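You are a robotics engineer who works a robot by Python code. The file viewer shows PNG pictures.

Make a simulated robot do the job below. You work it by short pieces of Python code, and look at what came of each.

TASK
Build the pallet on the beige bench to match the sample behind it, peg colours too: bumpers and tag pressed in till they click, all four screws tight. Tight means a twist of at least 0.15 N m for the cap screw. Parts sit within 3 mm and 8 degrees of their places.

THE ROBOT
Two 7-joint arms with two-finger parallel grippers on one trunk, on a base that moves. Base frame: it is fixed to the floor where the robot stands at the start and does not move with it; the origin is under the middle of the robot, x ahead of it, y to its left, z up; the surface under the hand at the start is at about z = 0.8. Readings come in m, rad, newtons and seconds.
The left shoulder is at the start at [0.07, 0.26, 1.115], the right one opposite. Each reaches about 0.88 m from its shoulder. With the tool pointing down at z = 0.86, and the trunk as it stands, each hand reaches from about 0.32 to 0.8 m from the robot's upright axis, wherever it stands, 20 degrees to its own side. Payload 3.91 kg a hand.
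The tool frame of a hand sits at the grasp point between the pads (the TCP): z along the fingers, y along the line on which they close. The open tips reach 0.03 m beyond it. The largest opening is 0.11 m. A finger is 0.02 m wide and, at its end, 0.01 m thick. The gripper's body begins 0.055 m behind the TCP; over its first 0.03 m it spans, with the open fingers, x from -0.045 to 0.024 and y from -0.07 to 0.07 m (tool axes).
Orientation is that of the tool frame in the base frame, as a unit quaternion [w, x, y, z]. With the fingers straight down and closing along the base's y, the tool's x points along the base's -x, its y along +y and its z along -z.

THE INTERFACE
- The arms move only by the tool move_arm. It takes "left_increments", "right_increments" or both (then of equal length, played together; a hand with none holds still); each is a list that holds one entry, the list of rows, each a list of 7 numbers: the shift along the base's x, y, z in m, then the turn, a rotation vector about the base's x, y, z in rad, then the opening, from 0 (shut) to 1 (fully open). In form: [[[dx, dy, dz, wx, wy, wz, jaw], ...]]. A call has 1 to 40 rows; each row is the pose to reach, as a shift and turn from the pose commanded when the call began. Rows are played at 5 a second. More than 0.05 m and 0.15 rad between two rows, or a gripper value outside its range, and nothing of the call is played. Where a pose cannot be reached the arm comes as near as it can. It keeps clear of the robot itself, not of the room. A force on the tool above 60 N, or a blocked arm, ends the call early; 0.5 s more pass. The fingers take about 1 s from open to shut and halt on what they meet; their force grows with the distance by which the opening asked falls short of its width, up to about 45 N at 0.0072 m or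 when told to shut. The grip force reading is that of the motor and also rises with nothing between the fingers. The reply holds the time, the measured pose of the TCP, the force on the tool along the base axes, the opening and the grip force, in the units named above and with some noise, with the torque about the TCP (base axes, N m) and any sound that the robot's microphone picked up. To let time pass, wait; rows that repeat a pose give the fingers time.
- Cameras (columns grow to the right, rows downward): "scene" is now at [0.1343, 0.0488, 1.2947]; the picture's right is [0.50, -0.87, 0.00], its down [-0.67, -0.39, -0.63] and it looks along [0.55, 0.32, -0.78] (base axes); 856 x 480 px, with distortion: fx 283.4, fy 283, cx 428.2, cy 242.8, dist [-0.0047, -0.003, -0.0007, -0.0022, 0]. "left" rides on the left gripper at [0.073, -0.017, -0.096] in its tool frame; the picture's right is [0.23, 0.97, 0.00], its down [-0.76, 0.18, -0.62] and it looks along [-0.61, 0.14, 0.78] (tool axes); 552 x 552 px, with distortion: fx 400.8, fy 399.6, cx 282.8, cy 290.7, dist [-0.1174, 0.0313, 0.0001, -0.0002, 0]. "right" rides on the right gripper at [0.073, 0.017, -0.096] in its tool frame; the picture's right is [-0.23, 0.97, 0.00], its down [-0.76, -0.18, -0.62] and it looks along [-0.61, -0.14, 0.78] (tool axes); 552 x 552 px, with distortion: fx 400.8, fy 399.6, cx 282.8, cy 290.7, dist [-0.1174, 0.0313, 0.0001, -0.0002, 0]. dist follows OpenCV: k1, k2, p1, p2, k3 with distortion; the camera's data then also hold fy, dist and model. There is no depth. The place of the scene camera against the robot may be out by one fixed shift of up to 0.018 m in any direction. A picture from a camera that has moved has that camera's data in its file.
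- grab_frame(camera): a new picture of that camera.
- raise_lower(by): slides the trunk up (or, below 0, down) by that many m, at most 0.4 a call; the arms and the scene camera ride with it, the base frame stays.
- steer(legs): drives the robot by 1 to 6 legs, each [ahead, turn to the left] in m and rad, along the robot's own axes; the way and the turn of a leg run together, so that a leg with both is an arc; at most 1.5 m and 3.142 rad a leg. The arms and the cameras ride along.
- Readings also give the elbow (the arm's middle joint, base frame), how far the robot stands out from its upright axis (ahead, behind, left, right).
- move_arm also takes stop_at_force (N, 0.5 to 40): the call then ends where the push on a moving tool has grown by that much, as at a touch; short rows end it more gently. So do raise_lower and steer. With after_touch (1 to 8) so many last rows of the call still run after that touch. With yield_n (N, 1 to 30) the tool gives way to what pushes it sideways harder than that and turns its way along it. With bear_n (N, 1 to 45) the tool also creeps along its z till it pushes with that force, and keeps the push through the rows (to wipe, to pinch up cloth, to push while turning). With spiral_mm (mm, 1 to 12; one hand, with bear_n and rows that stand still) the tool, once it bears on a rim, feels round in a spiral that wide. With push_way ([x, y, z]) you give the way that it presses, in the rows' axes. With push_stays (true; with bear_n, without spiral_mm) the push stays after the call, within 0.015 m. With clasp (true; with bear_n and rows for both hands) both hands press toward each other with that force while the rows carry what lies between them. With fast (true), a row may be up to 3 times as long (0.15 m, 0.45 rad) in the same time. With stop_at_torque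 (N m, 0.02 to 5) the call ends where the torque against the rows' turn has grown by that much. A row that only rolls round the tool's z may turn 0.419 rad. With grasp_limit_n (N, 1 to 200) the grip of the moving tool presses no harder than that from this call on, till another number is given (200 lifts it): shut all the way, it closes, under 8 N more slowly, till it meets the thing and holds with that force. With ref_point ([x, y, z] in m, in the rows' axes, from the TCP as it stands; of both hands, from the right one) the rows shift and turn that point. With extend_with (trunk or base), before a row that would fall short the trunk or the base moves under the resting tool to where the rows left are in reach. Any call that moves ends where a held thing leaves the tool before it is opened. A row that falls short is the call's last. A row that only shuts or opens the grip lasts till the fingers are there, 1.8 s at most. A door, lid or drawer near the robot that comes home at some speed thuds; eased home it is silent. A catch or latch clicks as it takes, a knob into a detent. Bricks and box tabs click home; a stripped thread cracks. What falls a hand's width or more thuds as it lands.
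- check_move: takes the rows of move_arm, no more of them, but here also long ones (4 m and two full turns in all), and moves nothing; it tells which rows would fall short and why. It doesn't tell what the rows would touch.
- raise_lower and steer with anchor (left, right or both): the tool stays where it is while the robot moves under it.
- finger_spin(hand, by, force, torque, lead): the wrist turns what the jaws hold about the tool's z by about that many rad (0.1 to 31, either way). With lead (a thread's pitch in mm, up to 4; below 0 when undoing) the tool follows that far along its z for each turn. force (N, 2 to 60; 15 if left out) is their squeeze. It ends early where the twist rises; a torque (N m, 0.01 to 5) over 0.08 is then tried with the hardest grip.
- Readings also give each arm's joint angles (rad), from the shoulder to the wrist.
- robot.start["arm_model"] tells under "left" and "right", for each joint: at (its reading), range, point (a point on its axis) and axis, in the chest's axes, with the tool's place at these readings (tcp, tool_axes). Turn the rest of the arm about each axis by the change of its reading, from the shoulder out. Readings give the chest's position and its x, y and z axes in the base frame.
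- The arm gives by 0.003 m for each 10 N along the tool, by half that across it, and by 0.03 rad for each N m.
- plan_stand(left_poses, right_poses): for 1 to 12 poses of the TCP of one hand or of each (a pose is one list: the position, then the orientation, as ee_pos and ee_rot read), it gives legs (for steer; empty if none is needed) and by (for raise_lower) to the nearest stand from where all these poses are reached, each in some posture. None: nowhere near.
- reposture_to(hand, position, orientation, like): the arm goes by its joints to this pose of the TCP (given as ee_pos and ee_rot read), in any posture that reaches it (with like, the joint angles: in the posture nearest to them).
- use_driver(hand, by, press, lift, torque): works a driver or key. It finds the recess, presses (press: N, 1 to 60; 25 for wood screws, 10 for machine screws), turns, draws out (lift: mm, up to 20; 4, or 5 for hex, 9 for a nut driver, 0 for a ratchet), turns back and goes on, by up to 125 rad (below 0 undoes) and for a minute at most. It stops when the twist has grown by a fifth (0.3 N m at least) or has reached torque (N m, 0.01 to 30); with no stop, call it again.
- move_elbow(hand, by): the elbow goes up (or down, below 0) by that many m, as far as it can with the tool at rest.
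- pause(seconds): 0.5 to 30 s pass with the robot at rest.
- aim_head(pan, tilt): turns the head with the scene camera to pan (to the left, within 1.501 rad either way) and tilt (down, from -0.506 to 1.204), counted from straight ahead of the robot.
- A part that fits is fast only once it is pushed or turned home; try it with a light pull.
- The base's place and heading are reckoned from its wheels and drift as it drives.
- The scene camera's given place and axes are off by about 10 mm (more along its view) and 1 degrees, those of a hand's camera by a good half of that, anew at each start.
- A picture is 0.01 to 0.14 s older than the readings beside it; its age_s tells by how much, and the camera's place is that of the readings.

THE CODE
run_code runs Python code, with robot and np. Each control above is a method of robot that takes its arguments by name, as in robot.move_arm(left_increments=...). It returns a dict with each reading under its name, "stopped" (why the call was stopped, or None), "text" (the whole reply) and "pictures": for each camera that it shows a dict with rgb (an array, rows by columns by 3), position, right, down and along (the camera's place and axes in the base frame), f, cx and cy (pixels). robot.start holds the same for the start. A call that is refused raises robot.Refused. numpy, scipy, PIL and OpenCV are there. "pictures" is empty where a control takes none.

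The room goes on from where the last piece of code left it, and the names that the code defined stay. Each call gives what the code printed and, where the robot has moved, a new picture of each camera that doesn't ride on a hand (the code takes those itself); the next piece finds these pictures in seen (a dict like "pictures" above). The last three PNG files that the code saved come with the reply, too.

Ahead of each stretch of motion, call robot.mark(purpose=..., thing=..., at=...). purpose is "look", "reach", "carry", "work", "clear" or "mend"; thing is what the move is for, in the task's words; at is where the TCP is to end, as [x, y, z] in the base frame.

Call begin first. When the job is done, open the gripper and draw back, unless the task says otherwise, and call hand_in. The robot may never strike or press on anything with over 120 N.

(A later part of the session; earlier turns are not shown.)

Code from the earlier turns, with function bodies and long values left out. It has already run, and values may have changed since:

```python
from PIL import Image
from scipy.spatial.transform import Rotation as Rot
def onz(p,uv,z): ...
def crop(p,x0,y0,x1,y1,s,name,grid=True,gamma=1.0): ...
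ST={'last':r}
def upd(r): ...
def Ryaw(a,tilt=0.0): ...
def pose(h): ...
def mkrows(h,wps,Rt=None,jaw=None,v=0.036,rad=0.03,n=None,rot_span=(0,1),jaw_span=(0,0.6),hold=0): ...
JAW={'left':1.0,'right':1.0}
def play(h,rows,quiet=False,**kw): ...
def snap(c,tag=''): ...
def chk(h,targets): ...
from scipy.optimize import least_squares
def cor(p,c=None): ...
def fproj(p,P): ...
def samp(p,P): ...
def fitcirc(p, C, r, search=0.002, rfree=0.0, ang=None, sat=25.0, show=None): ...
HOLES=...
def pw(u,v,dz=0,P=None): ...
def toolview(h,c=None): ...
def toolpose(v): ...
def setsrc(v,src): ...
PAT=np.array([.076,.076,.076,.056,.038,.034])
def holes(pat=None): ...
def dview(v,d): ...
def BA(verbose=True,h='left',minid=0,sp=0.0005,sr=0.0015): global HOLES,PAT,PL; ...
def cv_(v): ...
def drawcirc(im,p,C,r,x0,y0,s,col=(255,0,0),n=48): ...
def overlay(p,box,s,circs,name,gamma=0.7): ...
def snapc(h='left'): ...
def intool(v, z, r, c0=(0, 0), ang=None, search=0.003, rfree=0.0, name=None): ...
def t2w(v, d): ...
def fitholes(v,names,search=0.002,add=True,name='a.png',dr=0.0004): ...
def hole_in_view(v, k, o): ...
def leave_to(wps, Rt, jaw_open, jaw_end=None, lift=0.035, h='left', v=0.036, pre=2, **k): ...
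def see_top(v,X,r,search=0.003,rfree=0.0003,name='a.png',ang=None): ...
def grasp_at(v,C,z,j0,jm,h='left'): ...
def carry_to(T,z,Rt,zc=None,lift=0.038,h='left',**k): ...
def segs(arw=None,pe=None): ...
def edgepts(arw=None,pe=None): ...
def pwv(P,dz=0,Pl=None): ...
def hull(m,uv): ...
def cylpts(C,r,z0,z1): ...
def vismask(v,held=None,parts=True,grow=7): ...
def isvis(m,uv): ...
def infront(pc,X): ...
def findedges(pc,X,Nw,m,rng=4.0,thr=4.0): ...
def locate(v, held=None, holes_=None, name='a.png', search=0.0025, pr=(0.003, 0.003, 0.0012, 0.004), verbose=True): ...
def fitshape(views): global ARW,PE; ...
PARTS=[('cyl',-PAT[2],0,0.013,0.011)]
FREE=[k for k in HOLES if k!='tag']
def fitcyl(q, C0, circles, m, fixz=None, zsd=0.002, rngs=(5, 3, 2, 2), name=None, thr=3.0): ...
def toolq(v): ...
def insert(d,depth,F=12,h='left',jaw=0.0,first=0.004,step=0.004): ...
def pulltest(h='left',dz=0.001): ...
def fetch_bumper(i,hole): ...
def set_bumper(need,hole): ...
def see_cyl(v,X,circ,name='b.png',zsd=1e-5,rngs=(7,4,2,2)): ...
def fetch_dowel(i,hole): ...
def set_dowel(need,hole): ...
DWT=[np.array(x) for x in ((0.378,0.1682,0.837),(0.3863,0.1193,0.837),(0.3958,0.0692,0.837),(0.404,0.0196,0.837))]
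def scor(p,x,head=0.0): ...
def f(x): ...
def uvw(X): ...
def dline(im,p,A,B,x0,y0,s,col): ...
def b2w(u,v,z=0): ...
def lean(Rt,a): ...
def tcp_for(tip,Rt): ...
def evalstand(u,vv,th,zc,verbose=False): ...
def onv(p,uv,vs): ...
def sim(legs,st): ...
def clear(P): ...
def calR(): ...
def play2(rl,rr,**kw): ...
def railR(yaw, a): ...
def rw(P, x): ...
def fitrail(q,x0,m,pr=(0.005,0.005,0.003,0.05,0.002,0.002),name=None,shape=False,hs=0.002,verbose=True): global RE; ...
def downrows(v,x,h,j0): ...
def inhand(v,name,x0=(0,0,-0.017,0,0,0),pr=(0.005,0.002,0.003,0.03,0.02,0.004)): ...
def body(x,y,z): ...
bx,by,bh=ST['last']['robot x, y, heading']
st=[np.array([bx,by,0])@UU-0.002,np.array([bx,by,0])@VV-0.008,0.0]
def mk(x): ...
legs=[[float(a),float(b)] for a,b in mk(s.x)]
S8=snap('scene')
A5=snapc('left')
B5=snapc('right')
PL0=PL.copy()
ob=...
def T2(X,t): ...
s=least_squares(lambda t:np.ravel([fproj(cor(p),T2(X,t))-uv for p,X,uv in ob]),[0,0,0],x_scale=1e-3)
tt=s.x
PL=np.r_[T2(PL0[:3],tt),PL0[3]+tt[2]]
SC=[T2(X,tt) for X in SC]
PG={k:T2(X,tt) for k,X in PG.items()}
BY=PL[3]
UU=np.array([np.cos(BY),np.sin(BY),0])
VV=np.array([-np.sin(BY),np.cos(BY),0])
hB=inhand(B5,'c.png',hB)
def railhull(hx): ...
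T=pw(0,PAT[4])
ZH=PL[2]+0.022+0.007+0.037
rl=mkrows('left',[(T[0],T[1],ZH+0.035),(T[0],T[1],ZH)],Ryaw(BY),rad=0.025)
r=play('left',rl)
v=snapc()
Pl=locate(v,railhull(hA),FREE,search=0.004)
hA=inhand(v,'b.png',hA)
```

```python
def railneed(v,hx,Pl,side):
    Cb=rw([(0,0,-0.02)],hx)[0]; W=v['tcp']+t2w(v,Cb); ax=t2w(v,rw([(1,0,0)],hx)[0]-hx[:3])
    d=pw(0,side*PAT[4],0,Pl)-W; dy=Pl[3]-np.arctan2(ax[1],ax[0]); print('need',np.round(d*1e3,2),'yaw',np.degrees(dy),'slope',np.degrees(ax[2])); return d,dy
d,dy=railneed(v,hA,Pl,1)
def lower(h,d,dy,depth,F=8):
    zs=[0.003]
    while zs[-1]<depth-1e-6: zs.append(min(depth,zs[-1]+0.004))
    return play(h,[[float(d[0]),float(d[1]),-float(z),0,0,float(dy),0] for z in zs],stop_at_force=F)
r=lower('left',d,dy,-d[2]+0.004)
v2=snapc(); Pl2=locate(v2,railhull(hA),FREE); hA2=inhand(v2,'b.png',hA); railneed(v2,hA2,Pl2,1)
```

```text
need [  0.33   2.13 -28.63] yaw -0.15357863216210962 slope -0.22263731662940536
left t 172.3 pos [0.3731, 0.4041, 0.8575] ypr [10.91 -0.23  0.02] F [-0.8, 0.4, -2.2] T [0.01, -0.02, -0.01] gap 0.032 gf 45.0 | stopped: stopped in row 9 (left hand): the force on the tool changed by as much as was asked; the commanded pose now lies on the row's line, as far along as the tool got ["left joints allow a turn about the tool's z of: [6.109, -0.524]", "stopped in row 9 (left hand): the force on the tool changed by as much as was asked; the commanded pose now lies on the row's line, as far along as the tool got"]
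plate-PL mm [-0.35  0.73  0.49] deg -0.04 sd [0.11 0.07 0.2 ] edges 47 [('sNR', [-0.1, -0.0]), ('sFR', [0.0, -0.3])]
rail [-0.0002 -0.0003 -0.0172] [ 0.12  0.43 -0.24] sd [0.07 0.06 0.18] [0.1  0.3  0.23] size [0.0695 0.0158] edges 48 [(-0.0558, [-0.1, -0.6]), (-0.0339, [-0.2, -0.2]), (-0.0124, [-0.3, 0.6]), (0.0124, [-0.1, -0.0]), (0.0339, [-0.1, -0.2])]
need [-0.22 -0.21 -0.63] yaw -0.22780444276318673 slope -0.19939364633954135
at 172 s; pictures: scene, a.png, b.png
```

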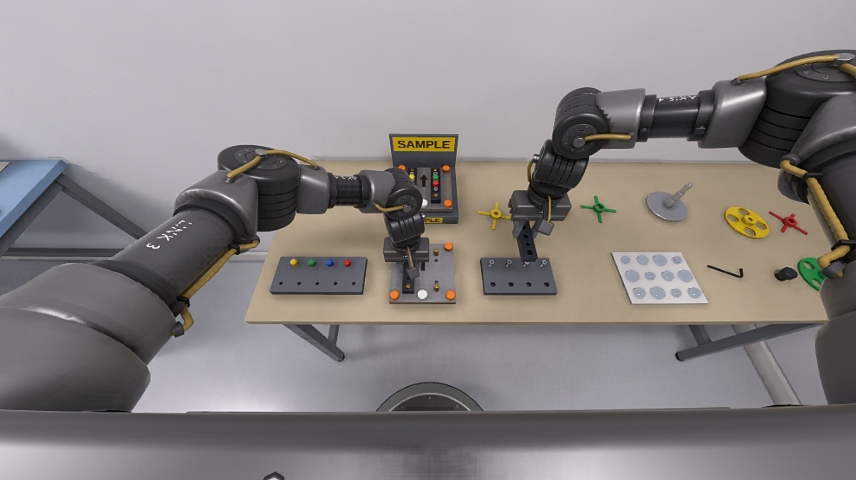

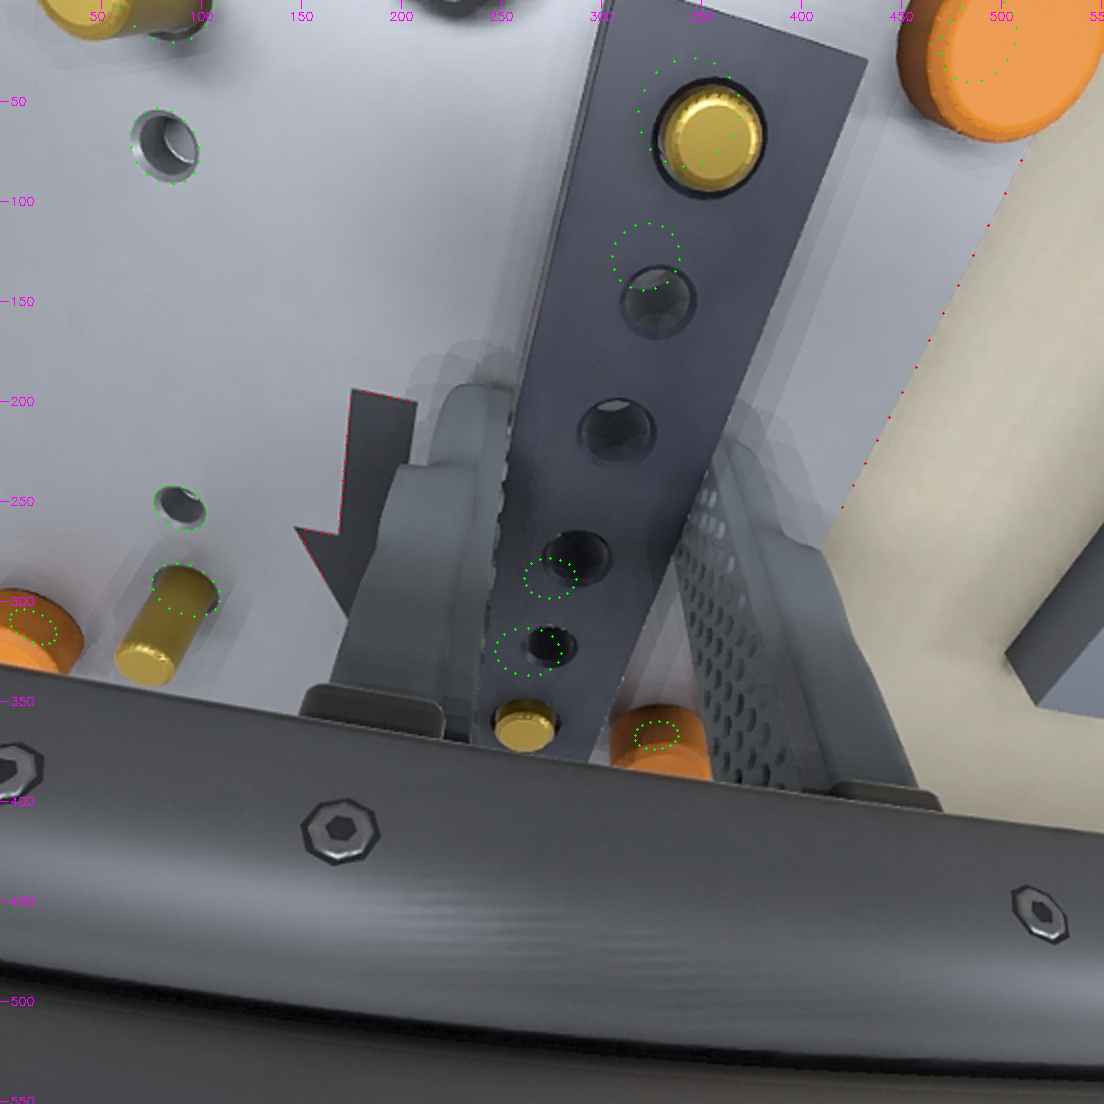

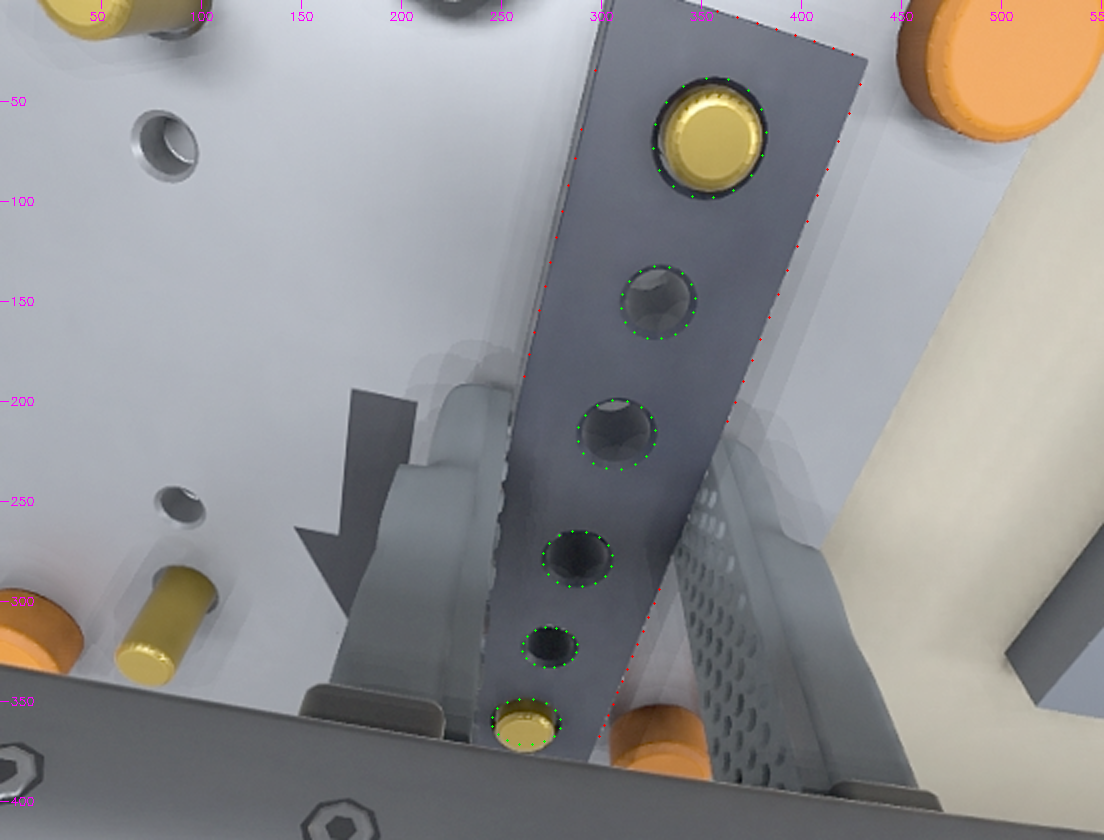

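```python
PL=np.r_[PL[:3]+[0.0003,0.0007,0.0005],PL[3]]
PARTS.append(('box',0,PAT[4],0.07,0.016,0.021)); FREE=[k for k in FREE if k not in('sNL','sFL')]
robot.mark(purpose='clear',thing='left rail',at=[float(PG['yellow'][0]),float(PG['yellow'][1]),0.90])
r=play('left',[[0,0,0,0,0,0,0.41]]*2)
p0,_=pose('left'); Y=PG['yellow']
rl=mkrows('left',[p0+[0,0,0.04],(Y[0],Y[1],0.90)],Ryaw(BY),0.3,rad=0.018,n=15,jaw_span=(0.4,0.8))
T=pw(0,-PAT[4]); robot.mark(purpose='carry',thing='right rail',at=[float(T[0]),float(T[1]),0.856])
rr=[[0,0,0,0,0,0,0]]*3+mkrows('right',[(T[0],T[1],ZH+0.035),(T[0],T[1],ZH)],Ryaw(BY),rad=0.025,n=12)
print(robot.check_move(left_increments=[rl],right_increments=[rr])['text'])
r=play2(rl,rr); print(r['right_joint angles'])
v=snapc('right'); Pl=locate(v,railhull(hB),FREE,search=0.004); hB=inhand(v,'b.png',hB); d,dy=railneed(v,hB,Pl,-1)
```

```text
left t 173.2 pos [0.3722, 0.4062, 0.8576] ypr [10.91 -0.23  0.02] F [-0.8, 0.6, -0.1] T [-0.04, 0.03, -0.01] gap 0.0457 gf 0.1 | stopped: None ["left joints allow a turn about the tool's z of: [6.109, -0.524]"]
every row is in reach
left t 176.6 pos [0.3307, 0.7244, 0.8999] ypr [10.44  0.12  0.1 ] F [0.5, -0.2, 0.9] T [0.02, -0.02, 0.0] gap 0.0331 gf 0.1 | stopped: None ["left joints allow a turn about the tool's z of: [5.411, -0.873]", "right joints allow a turn about the tool's z of: [0.349, -6.109]"]
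right t 176.6 pos [0.387, 0.3297, 0.8855] ypr [11.14  0.   -0.  ] F [0.6, -0.6, -2.4] T [-0.03, -0.03, 0.01] gap 0.0319 gf 45.0 | stopped: None ["left joints allow a turn about the tool's z of: [5.411, -0.873]", "right joints allow a turn about the tool's z of: [0.349, -6.109]"]
[1.279, -0.051, -1.937, 1.19, -1.138, -0.143, 2.829]
plate-PL mm [-0.33 -0.62 -0.25] deg -0.06 sd [0.29 0.12 0.44] edges 47 []
rail [-0.0008  0.0003 -0.0161] [ 0.06 -0.09  0.28] sd [0.1  0.09 0.24] [0.11 0.34 0.29] size [0.0695 0.0158] edges 55 [(-0.0558, [-0.7, -3.1]), (-0.0339, [-0.8, -3.2]), (-0.0124, [-0.2, -0.8]), (0.0124, [0.4, -0.4]), (0.0339, [0.5, 0.1])]
need [  1.05  -1.58 -29.95] yaw -0.40413796097010457 slope 0.09102227883806052
at 177 s; pictures: scene, a.png, b.png
```

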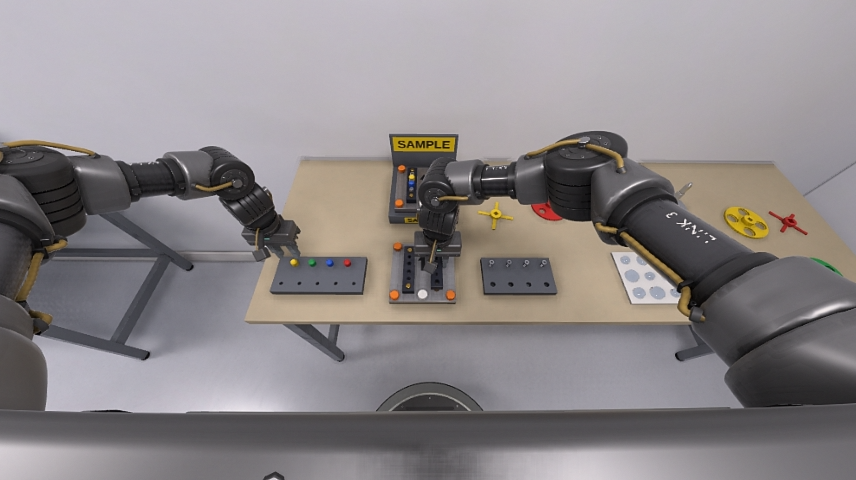

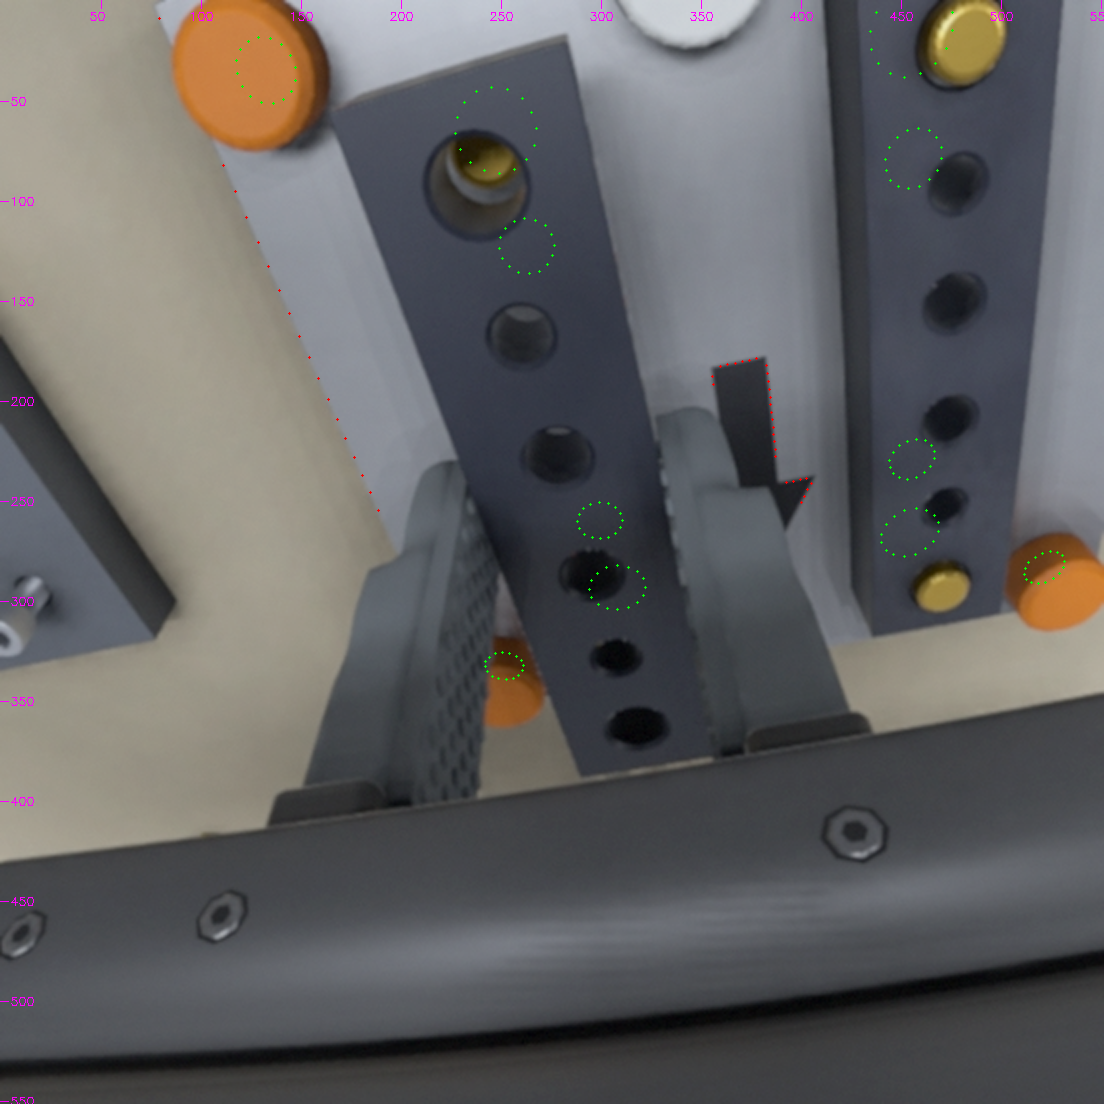

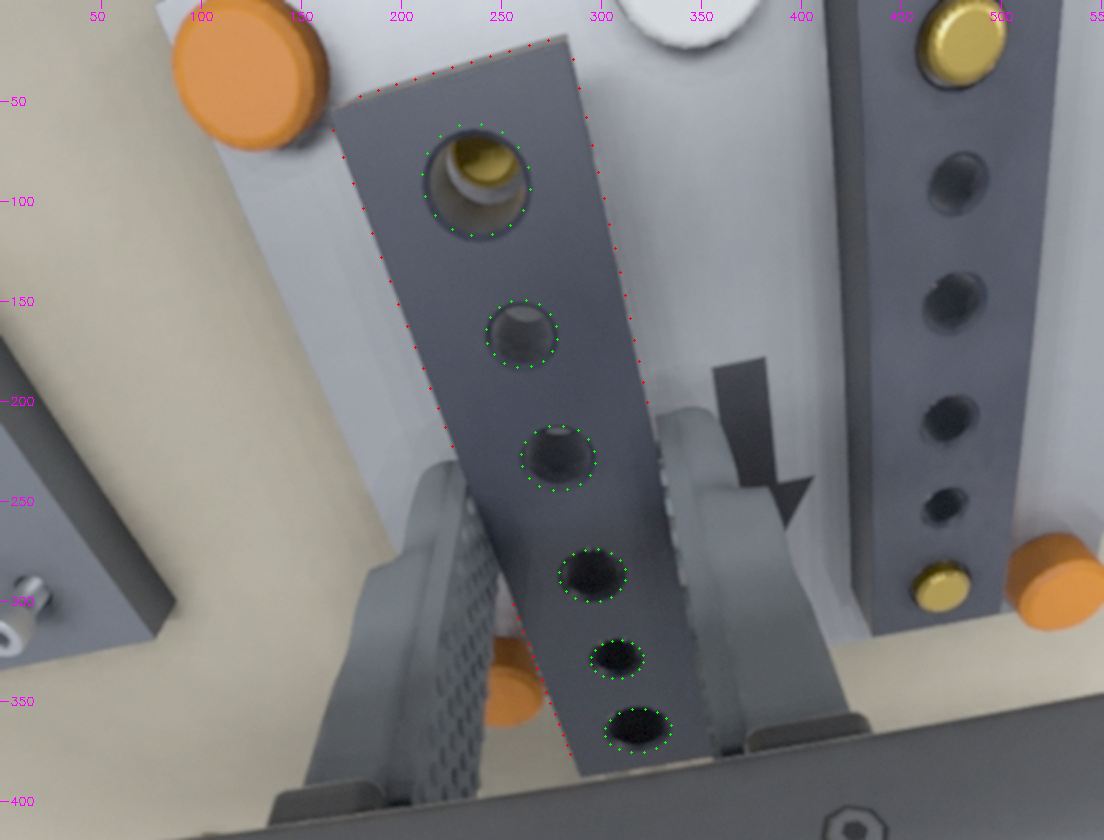

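```python
hB=np.array([0.0,0.00015,-0.017,np.radians(0.08),0,0])
m=vismask(v,railhull(hB),parts=False)
xl,_=fitrail(cor(v),np.r_[pw(0,PAT[4],0.02,Pl),Pl[3],0,0],m,name='a.png'); print(np.round((xl[:3]-pw(0,PAT[4],0.02,Pl))*1e3,2),np.degrees(xl[3]-Pl[3]))
d,dy=railneed(v,hB,Pl,-1)
C,n,e=fitcyl(cor(v),pw(-PAT[3],-PAT[4],0.022,Pl),[(-0.001,0.006,120,240)],np.ones((552,552),bool),zsd=1e-5,name='b.png',rngs=(3,2)); print((C-pw(-PAT[3],-PAT[4],0.022,Pl))*1e3)
```

```text
rail [0.3737 0.4034 0.8395] [10.72 -0.05 -0.02] sd [0.17 0.16 0.31] [0.09 0.12 0.12] size [0.0695 0.0158] edges 86 [(-0.0339, [-0.1, 0.1]), (-0.0124, [-0.3, 0.2]), (0.0124, [0.0, -0.3]), (0.0339, [-0.1, -0.1]), (0.0558, [-1.3, -0.7])]
[0.62 0.64 0.13] -0.07265065484994566
need [  0.27  -1.49 -29.09] yaw -0.427796419604088 slope 0.0
[-1.93319896e-01  1.31372005e-01 -7.79354192e-06]
at 177 s; pictures: a.png, b.png
```

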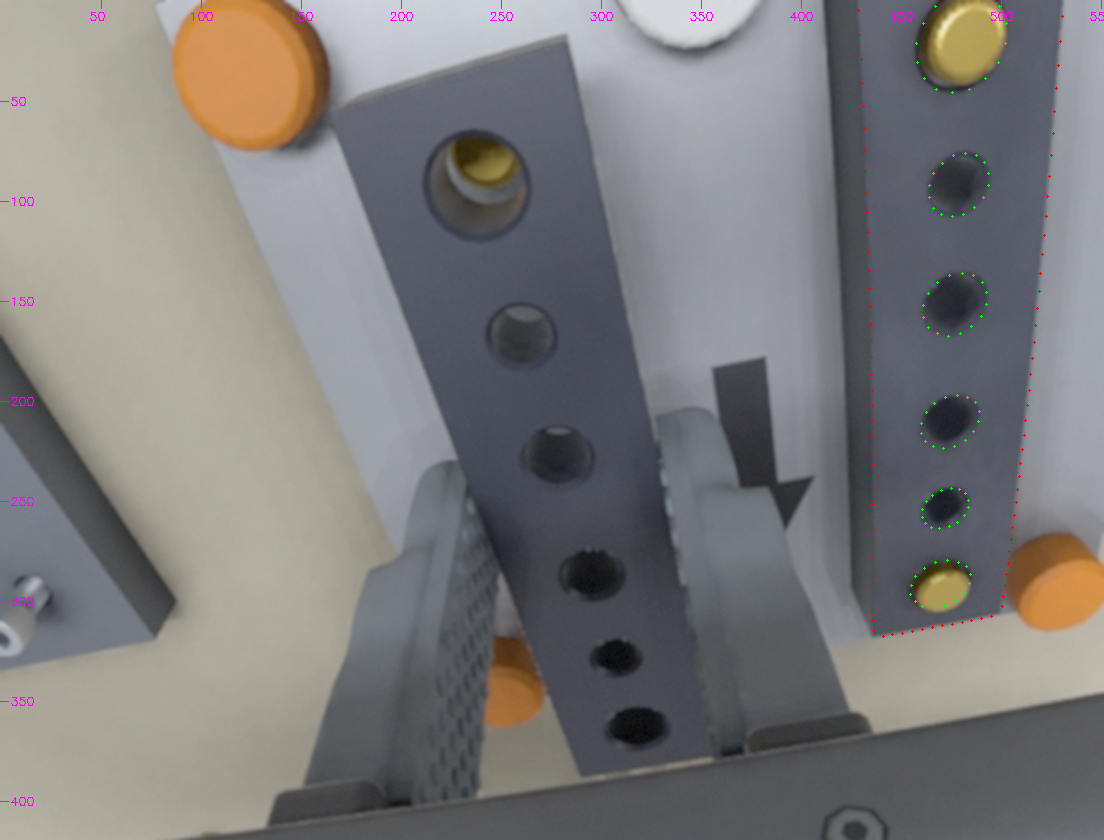

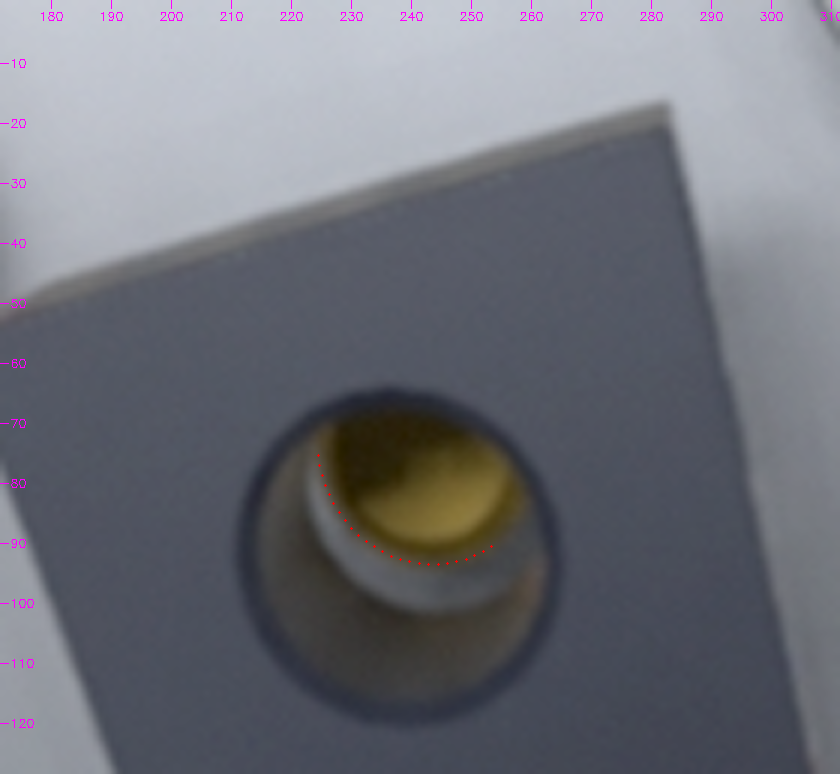

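```python
r=lower('right',d+[0.0001,0.0002,0],dy,-d[2]+0.004)
v2=snapc('right'); Pl2=locate(v2,railhull(hB),FREE); railneed(v2,hB,Pl2,-1)
```

```text
right t 179.2 pos [0.3867, 0.3286, 0.8568] ypr [ 1.044e+01  1.100e-01 -1.000e-02] F [-0.2, 0.0, 0.8] T [-0.03, 0.08, 0.03] gap 0.0319 gf 44.8 | stopped: stopped in row 9 (right hand): the force on the tool changed by as much as was asked; the commanded pose now lies on the row's line, as far along as the tool got ["right joints allow a turn about the tool's z of: [0.698, -6.109]", "stopped in row 9 (right hand): the force on the tool changed by as much as was asked; the commanded pose now lies on the row's line, as far along as the tool got"]
plate-PL mm [-0.9  -0.27 -0.67] deg -0.0 sd [0.21 0.1  0.29] edges 46 []
need [ 0.1  -0.03 -0.82] yaw 0.3182240092271958 slope -0.11408452435228415
at 179 s; pictures: scene, a.png
```

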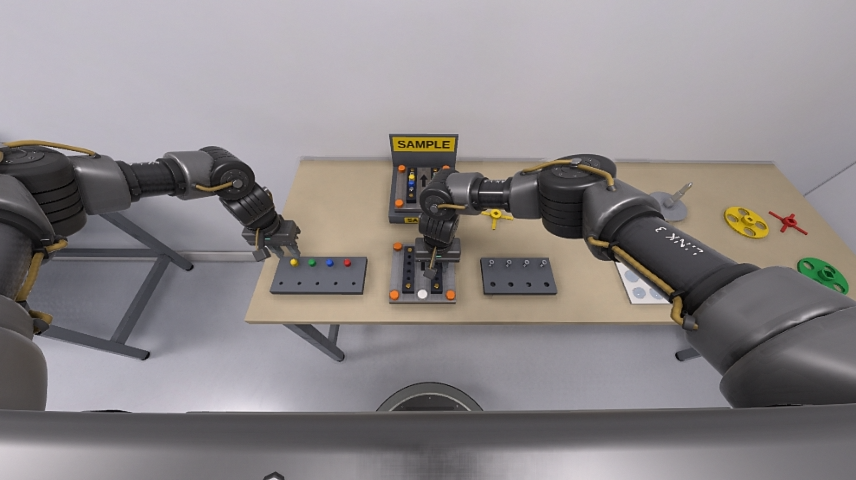

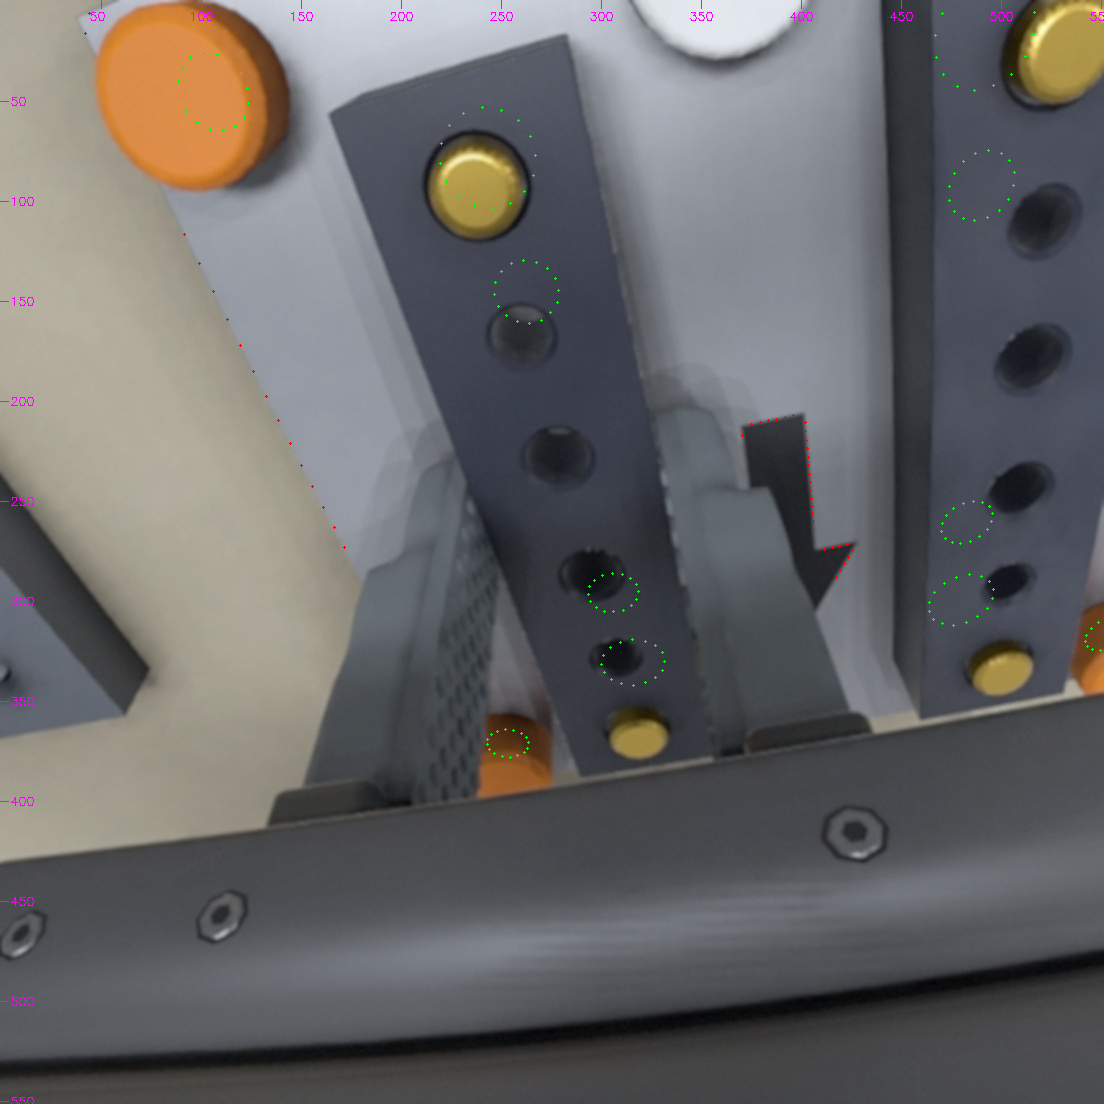

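```python
PARTS.append(('box',0,-PAT[4],0.07,0.016,0.021)); FREE=[]
YS=BY+np.radians(55)
def leave_to(wps,Rt,jaw_open,jaw_end=None,lift=0.035,h='left',v=0.036,pre=2,rs=(0.12,0.95),**k):
    p0,_=pose(h); JAW[h]=jaw_open
    rows=mkrows(h,[p0+[0,0,lift]]+list(wps),Rt,jaw_end,rad=0.016,v=v,rot_span=rs,jaw_span=(0.3,0.8),**k)
    return play(h,[[0,0,0,0,0,0,jaw_open]]*pre+rows)
chk('right',[(SC[0]+[0,0,0.04],Ryaw(YS)),(pw(.034,.038,0.1),Ryaw(YS)),(pw(.034,.038,0.053),Ryaw(YS)),(pw(-.034,.038,0.1),Ryaw(YS)),(pw(-.034,.038,0.053),Ryaw(YS)),(SC[3]+[0,0,0.025],Ryaw(YS))])
X=SC[0]; robot.mark(purpose='reach',thing='screw',at=[float(X[0]),float(X[1]),0.8615])
r=leave_to([(X[0],X[1],0.895),(X[0],X[1],0.876)],Ryaw(YS),0.41,0.26,lift=0.038,h='right',pre=2,rs=(0.15,0.92)); print(r['right_joint angles'])
v=snapc('right'); C,rf=see_top(v,X,0.0065,name='b.png',search=0.004,rfree=0.0002); crop(v,0,0,552,552,2,'r.png',gamma=0.8)
```

```text
every row is in reach
right t 183.4 pos [0.4385, 0.1789, 0.8751] ypr [6.576e+01 6.000e-02 1.000e-01] F [-0.1, 0.2, 0.4] T [0.02, 0.03, -0.01] gap 0.0289 gf 0.0 | stopped: None ["right joints allow a turn about the tool's z of: [1.396, -4.887]"]
[1.349, 0.29, -2.077, 1.393, -0.974, -0.11, 1.738]
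top [0.4373 0.1796 0.836 ] r 0.00653 score 0.67 from tcp mm [ -1.17   0.66 -39.1 ]
at 183 s; pictures: scene, b.png, r.png
```

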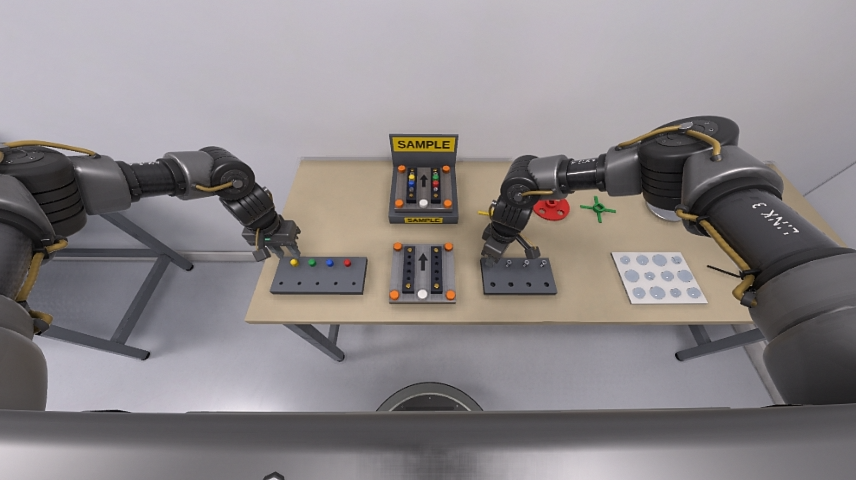

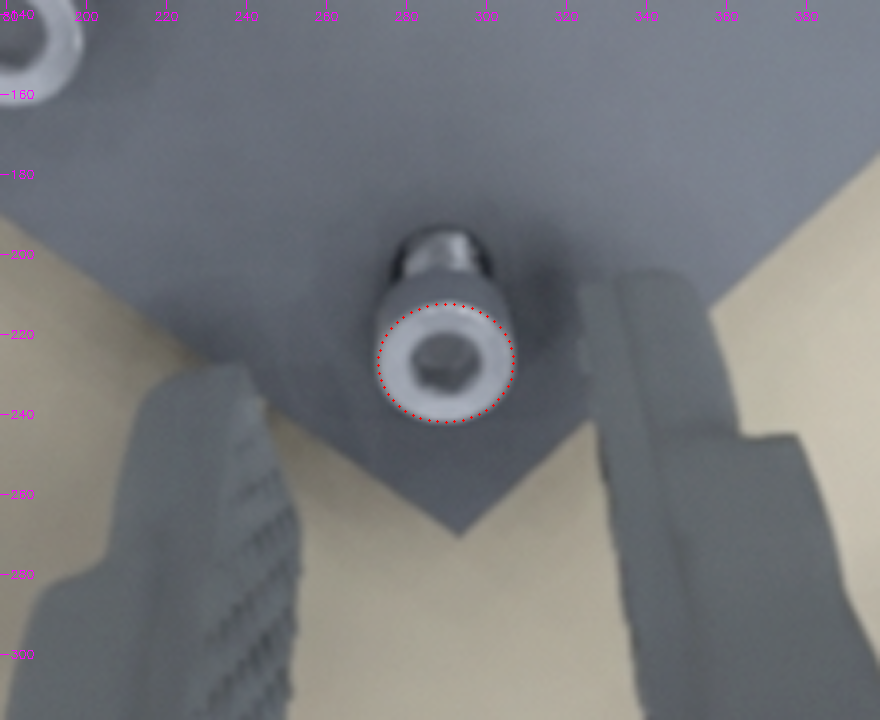

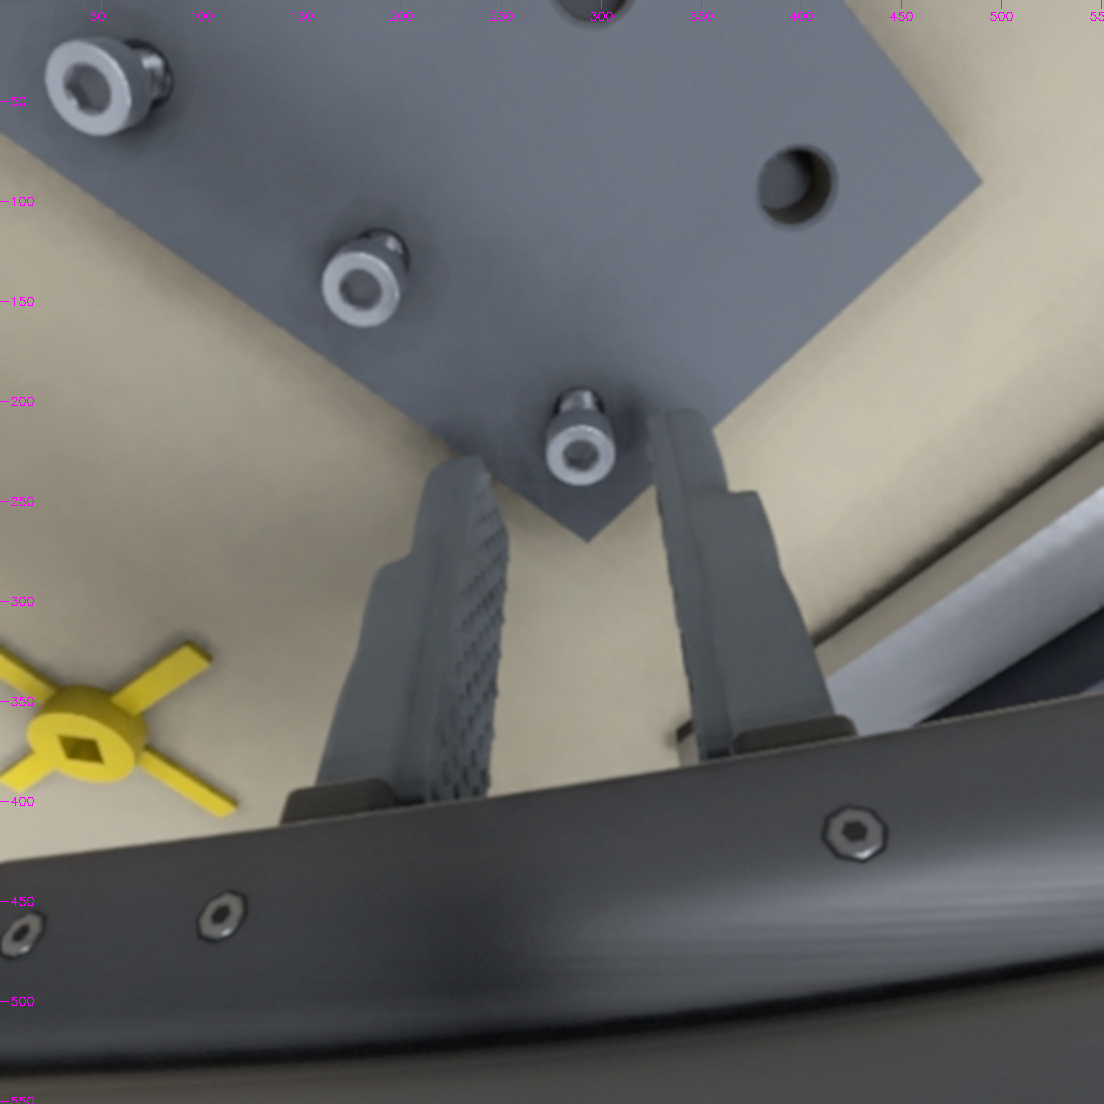

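```python
pc=cor(v); cs=[fitcirc(pc,onz(pc,uv,0.836),0.0065,search=0.0015,rfree=0.0002) for uv in ((290,227),(180,143),(44,44))]
for c in cs: print(np.round(c[0],4),round(c[1],5),round(c[2],2))
sp=np.linalg.norm(cs[2][0]-cs[0][0])/2; zc=pc['position'][2]; zh=zc-(zc-0.836)*0.0499/sp; print(sp,zh)
C=onz(pc,fproj(pc,cs[0][0]),zh); C2=onz(pc,fproj(pc,cs[2][0]),zh); print(C,C2)
overlay(pc,(10,5,110,85),9,[(C2,0.0065),(C2-[0,0,0.008],0.0065),(C2-[0,0,zh-0.8185],0.0054),(C2-[0,0,0.012],0.004)],'a.png')
overlay(pc,(250,180,330,255),9,[(C,0.0065),(C-[0,0,0.008],0.0065),(C-[0,0,zh-0.8185],0.0054),(C-[0,0,0.012],0.004)],'b.png')
```

```text
[0.4373 0.1796 0.836 ] 0.00655 0.67
[0.4467 0.1303 0.836 ] 0.00653 0.67
[0.4562 0.0811 0.836 ] 0.00651 0.71
0.05012809721276103 0.836616793754015
[0.43711212 0.17928419 0.83661679] [0.45590149 0.08126888 0.83661679]
at 183 s; pictures: a.png, b.png
```

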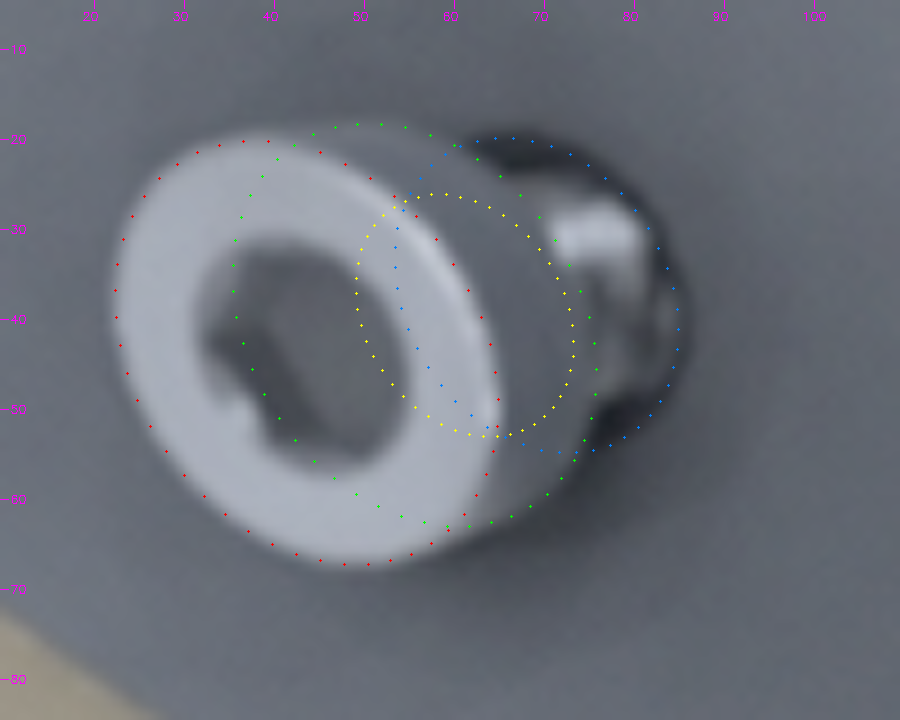

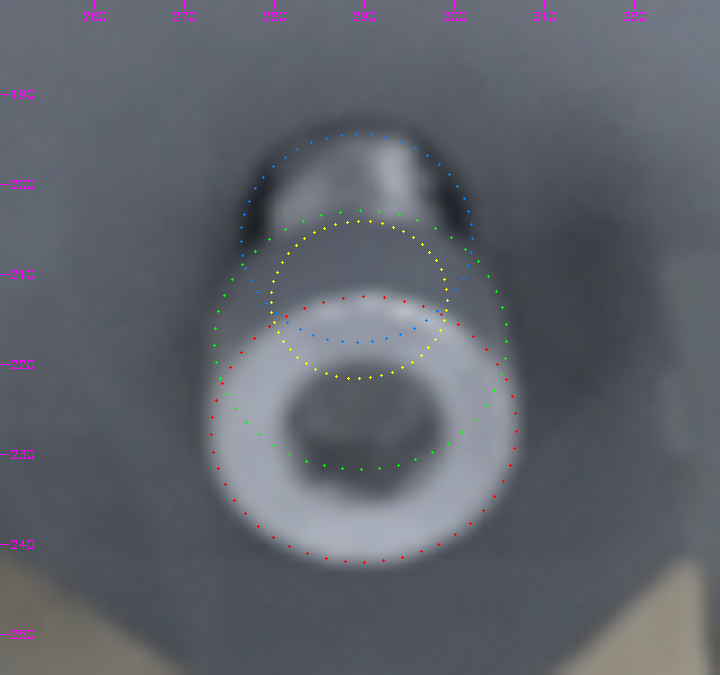

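```python
r=grasp_at(v,C,zh+0.0257,0.26,0.18,h='right'); assert 0.009<r['right_finger_gap']<0.0135
vg=snapc('right'); crop(vg,230,160,350,280,7,'c.png',gamma=0.7)
T=pw(PAT[5],PAT[4]); robot.mark(purpose='carry',thing='screw',at=[float(T[0]),float(T[1]),0.878])
r=carry_to(T,0.905,Ryaw(YS),lift=0.056,h='right'); print(r['right_joint angles'])
v=snapc('right'); crop(v,0,0,552,552,2,'r.png',gamma=0.7); crop(v,230,160,350,280,7,'b.png',gamma=0.7)
```

```text
right t 185.3 pos [0.4365, 0.178, 0.8634] ypr [65.76  0.22  0.13] F [0.0, 0.1, -0.7] T [0.02, 0.0, 0.0] gap 0.0104 gf 44.9 | stopped: None ["right joints allow a turn about the tool's z of: [1.571, -4.887]"]
right t 188.1 pos [0.4055, 0.4106, 0.9041] ypr [65.92 -0.19  0.12] F [-0.1, 0.1, -0.2] T [0.0, -0.02, 0.0] gap 0.0104 gf 45.5 | stopped: None ["right joints allow a turn about the tool's z of: [2.094, -1.745]"]
[1.319, -0.328, -2.056, 0.77, -1.115, 0.108, 1.799]
at 188 s; pictures: scene, c.png, r.png, b.png
```

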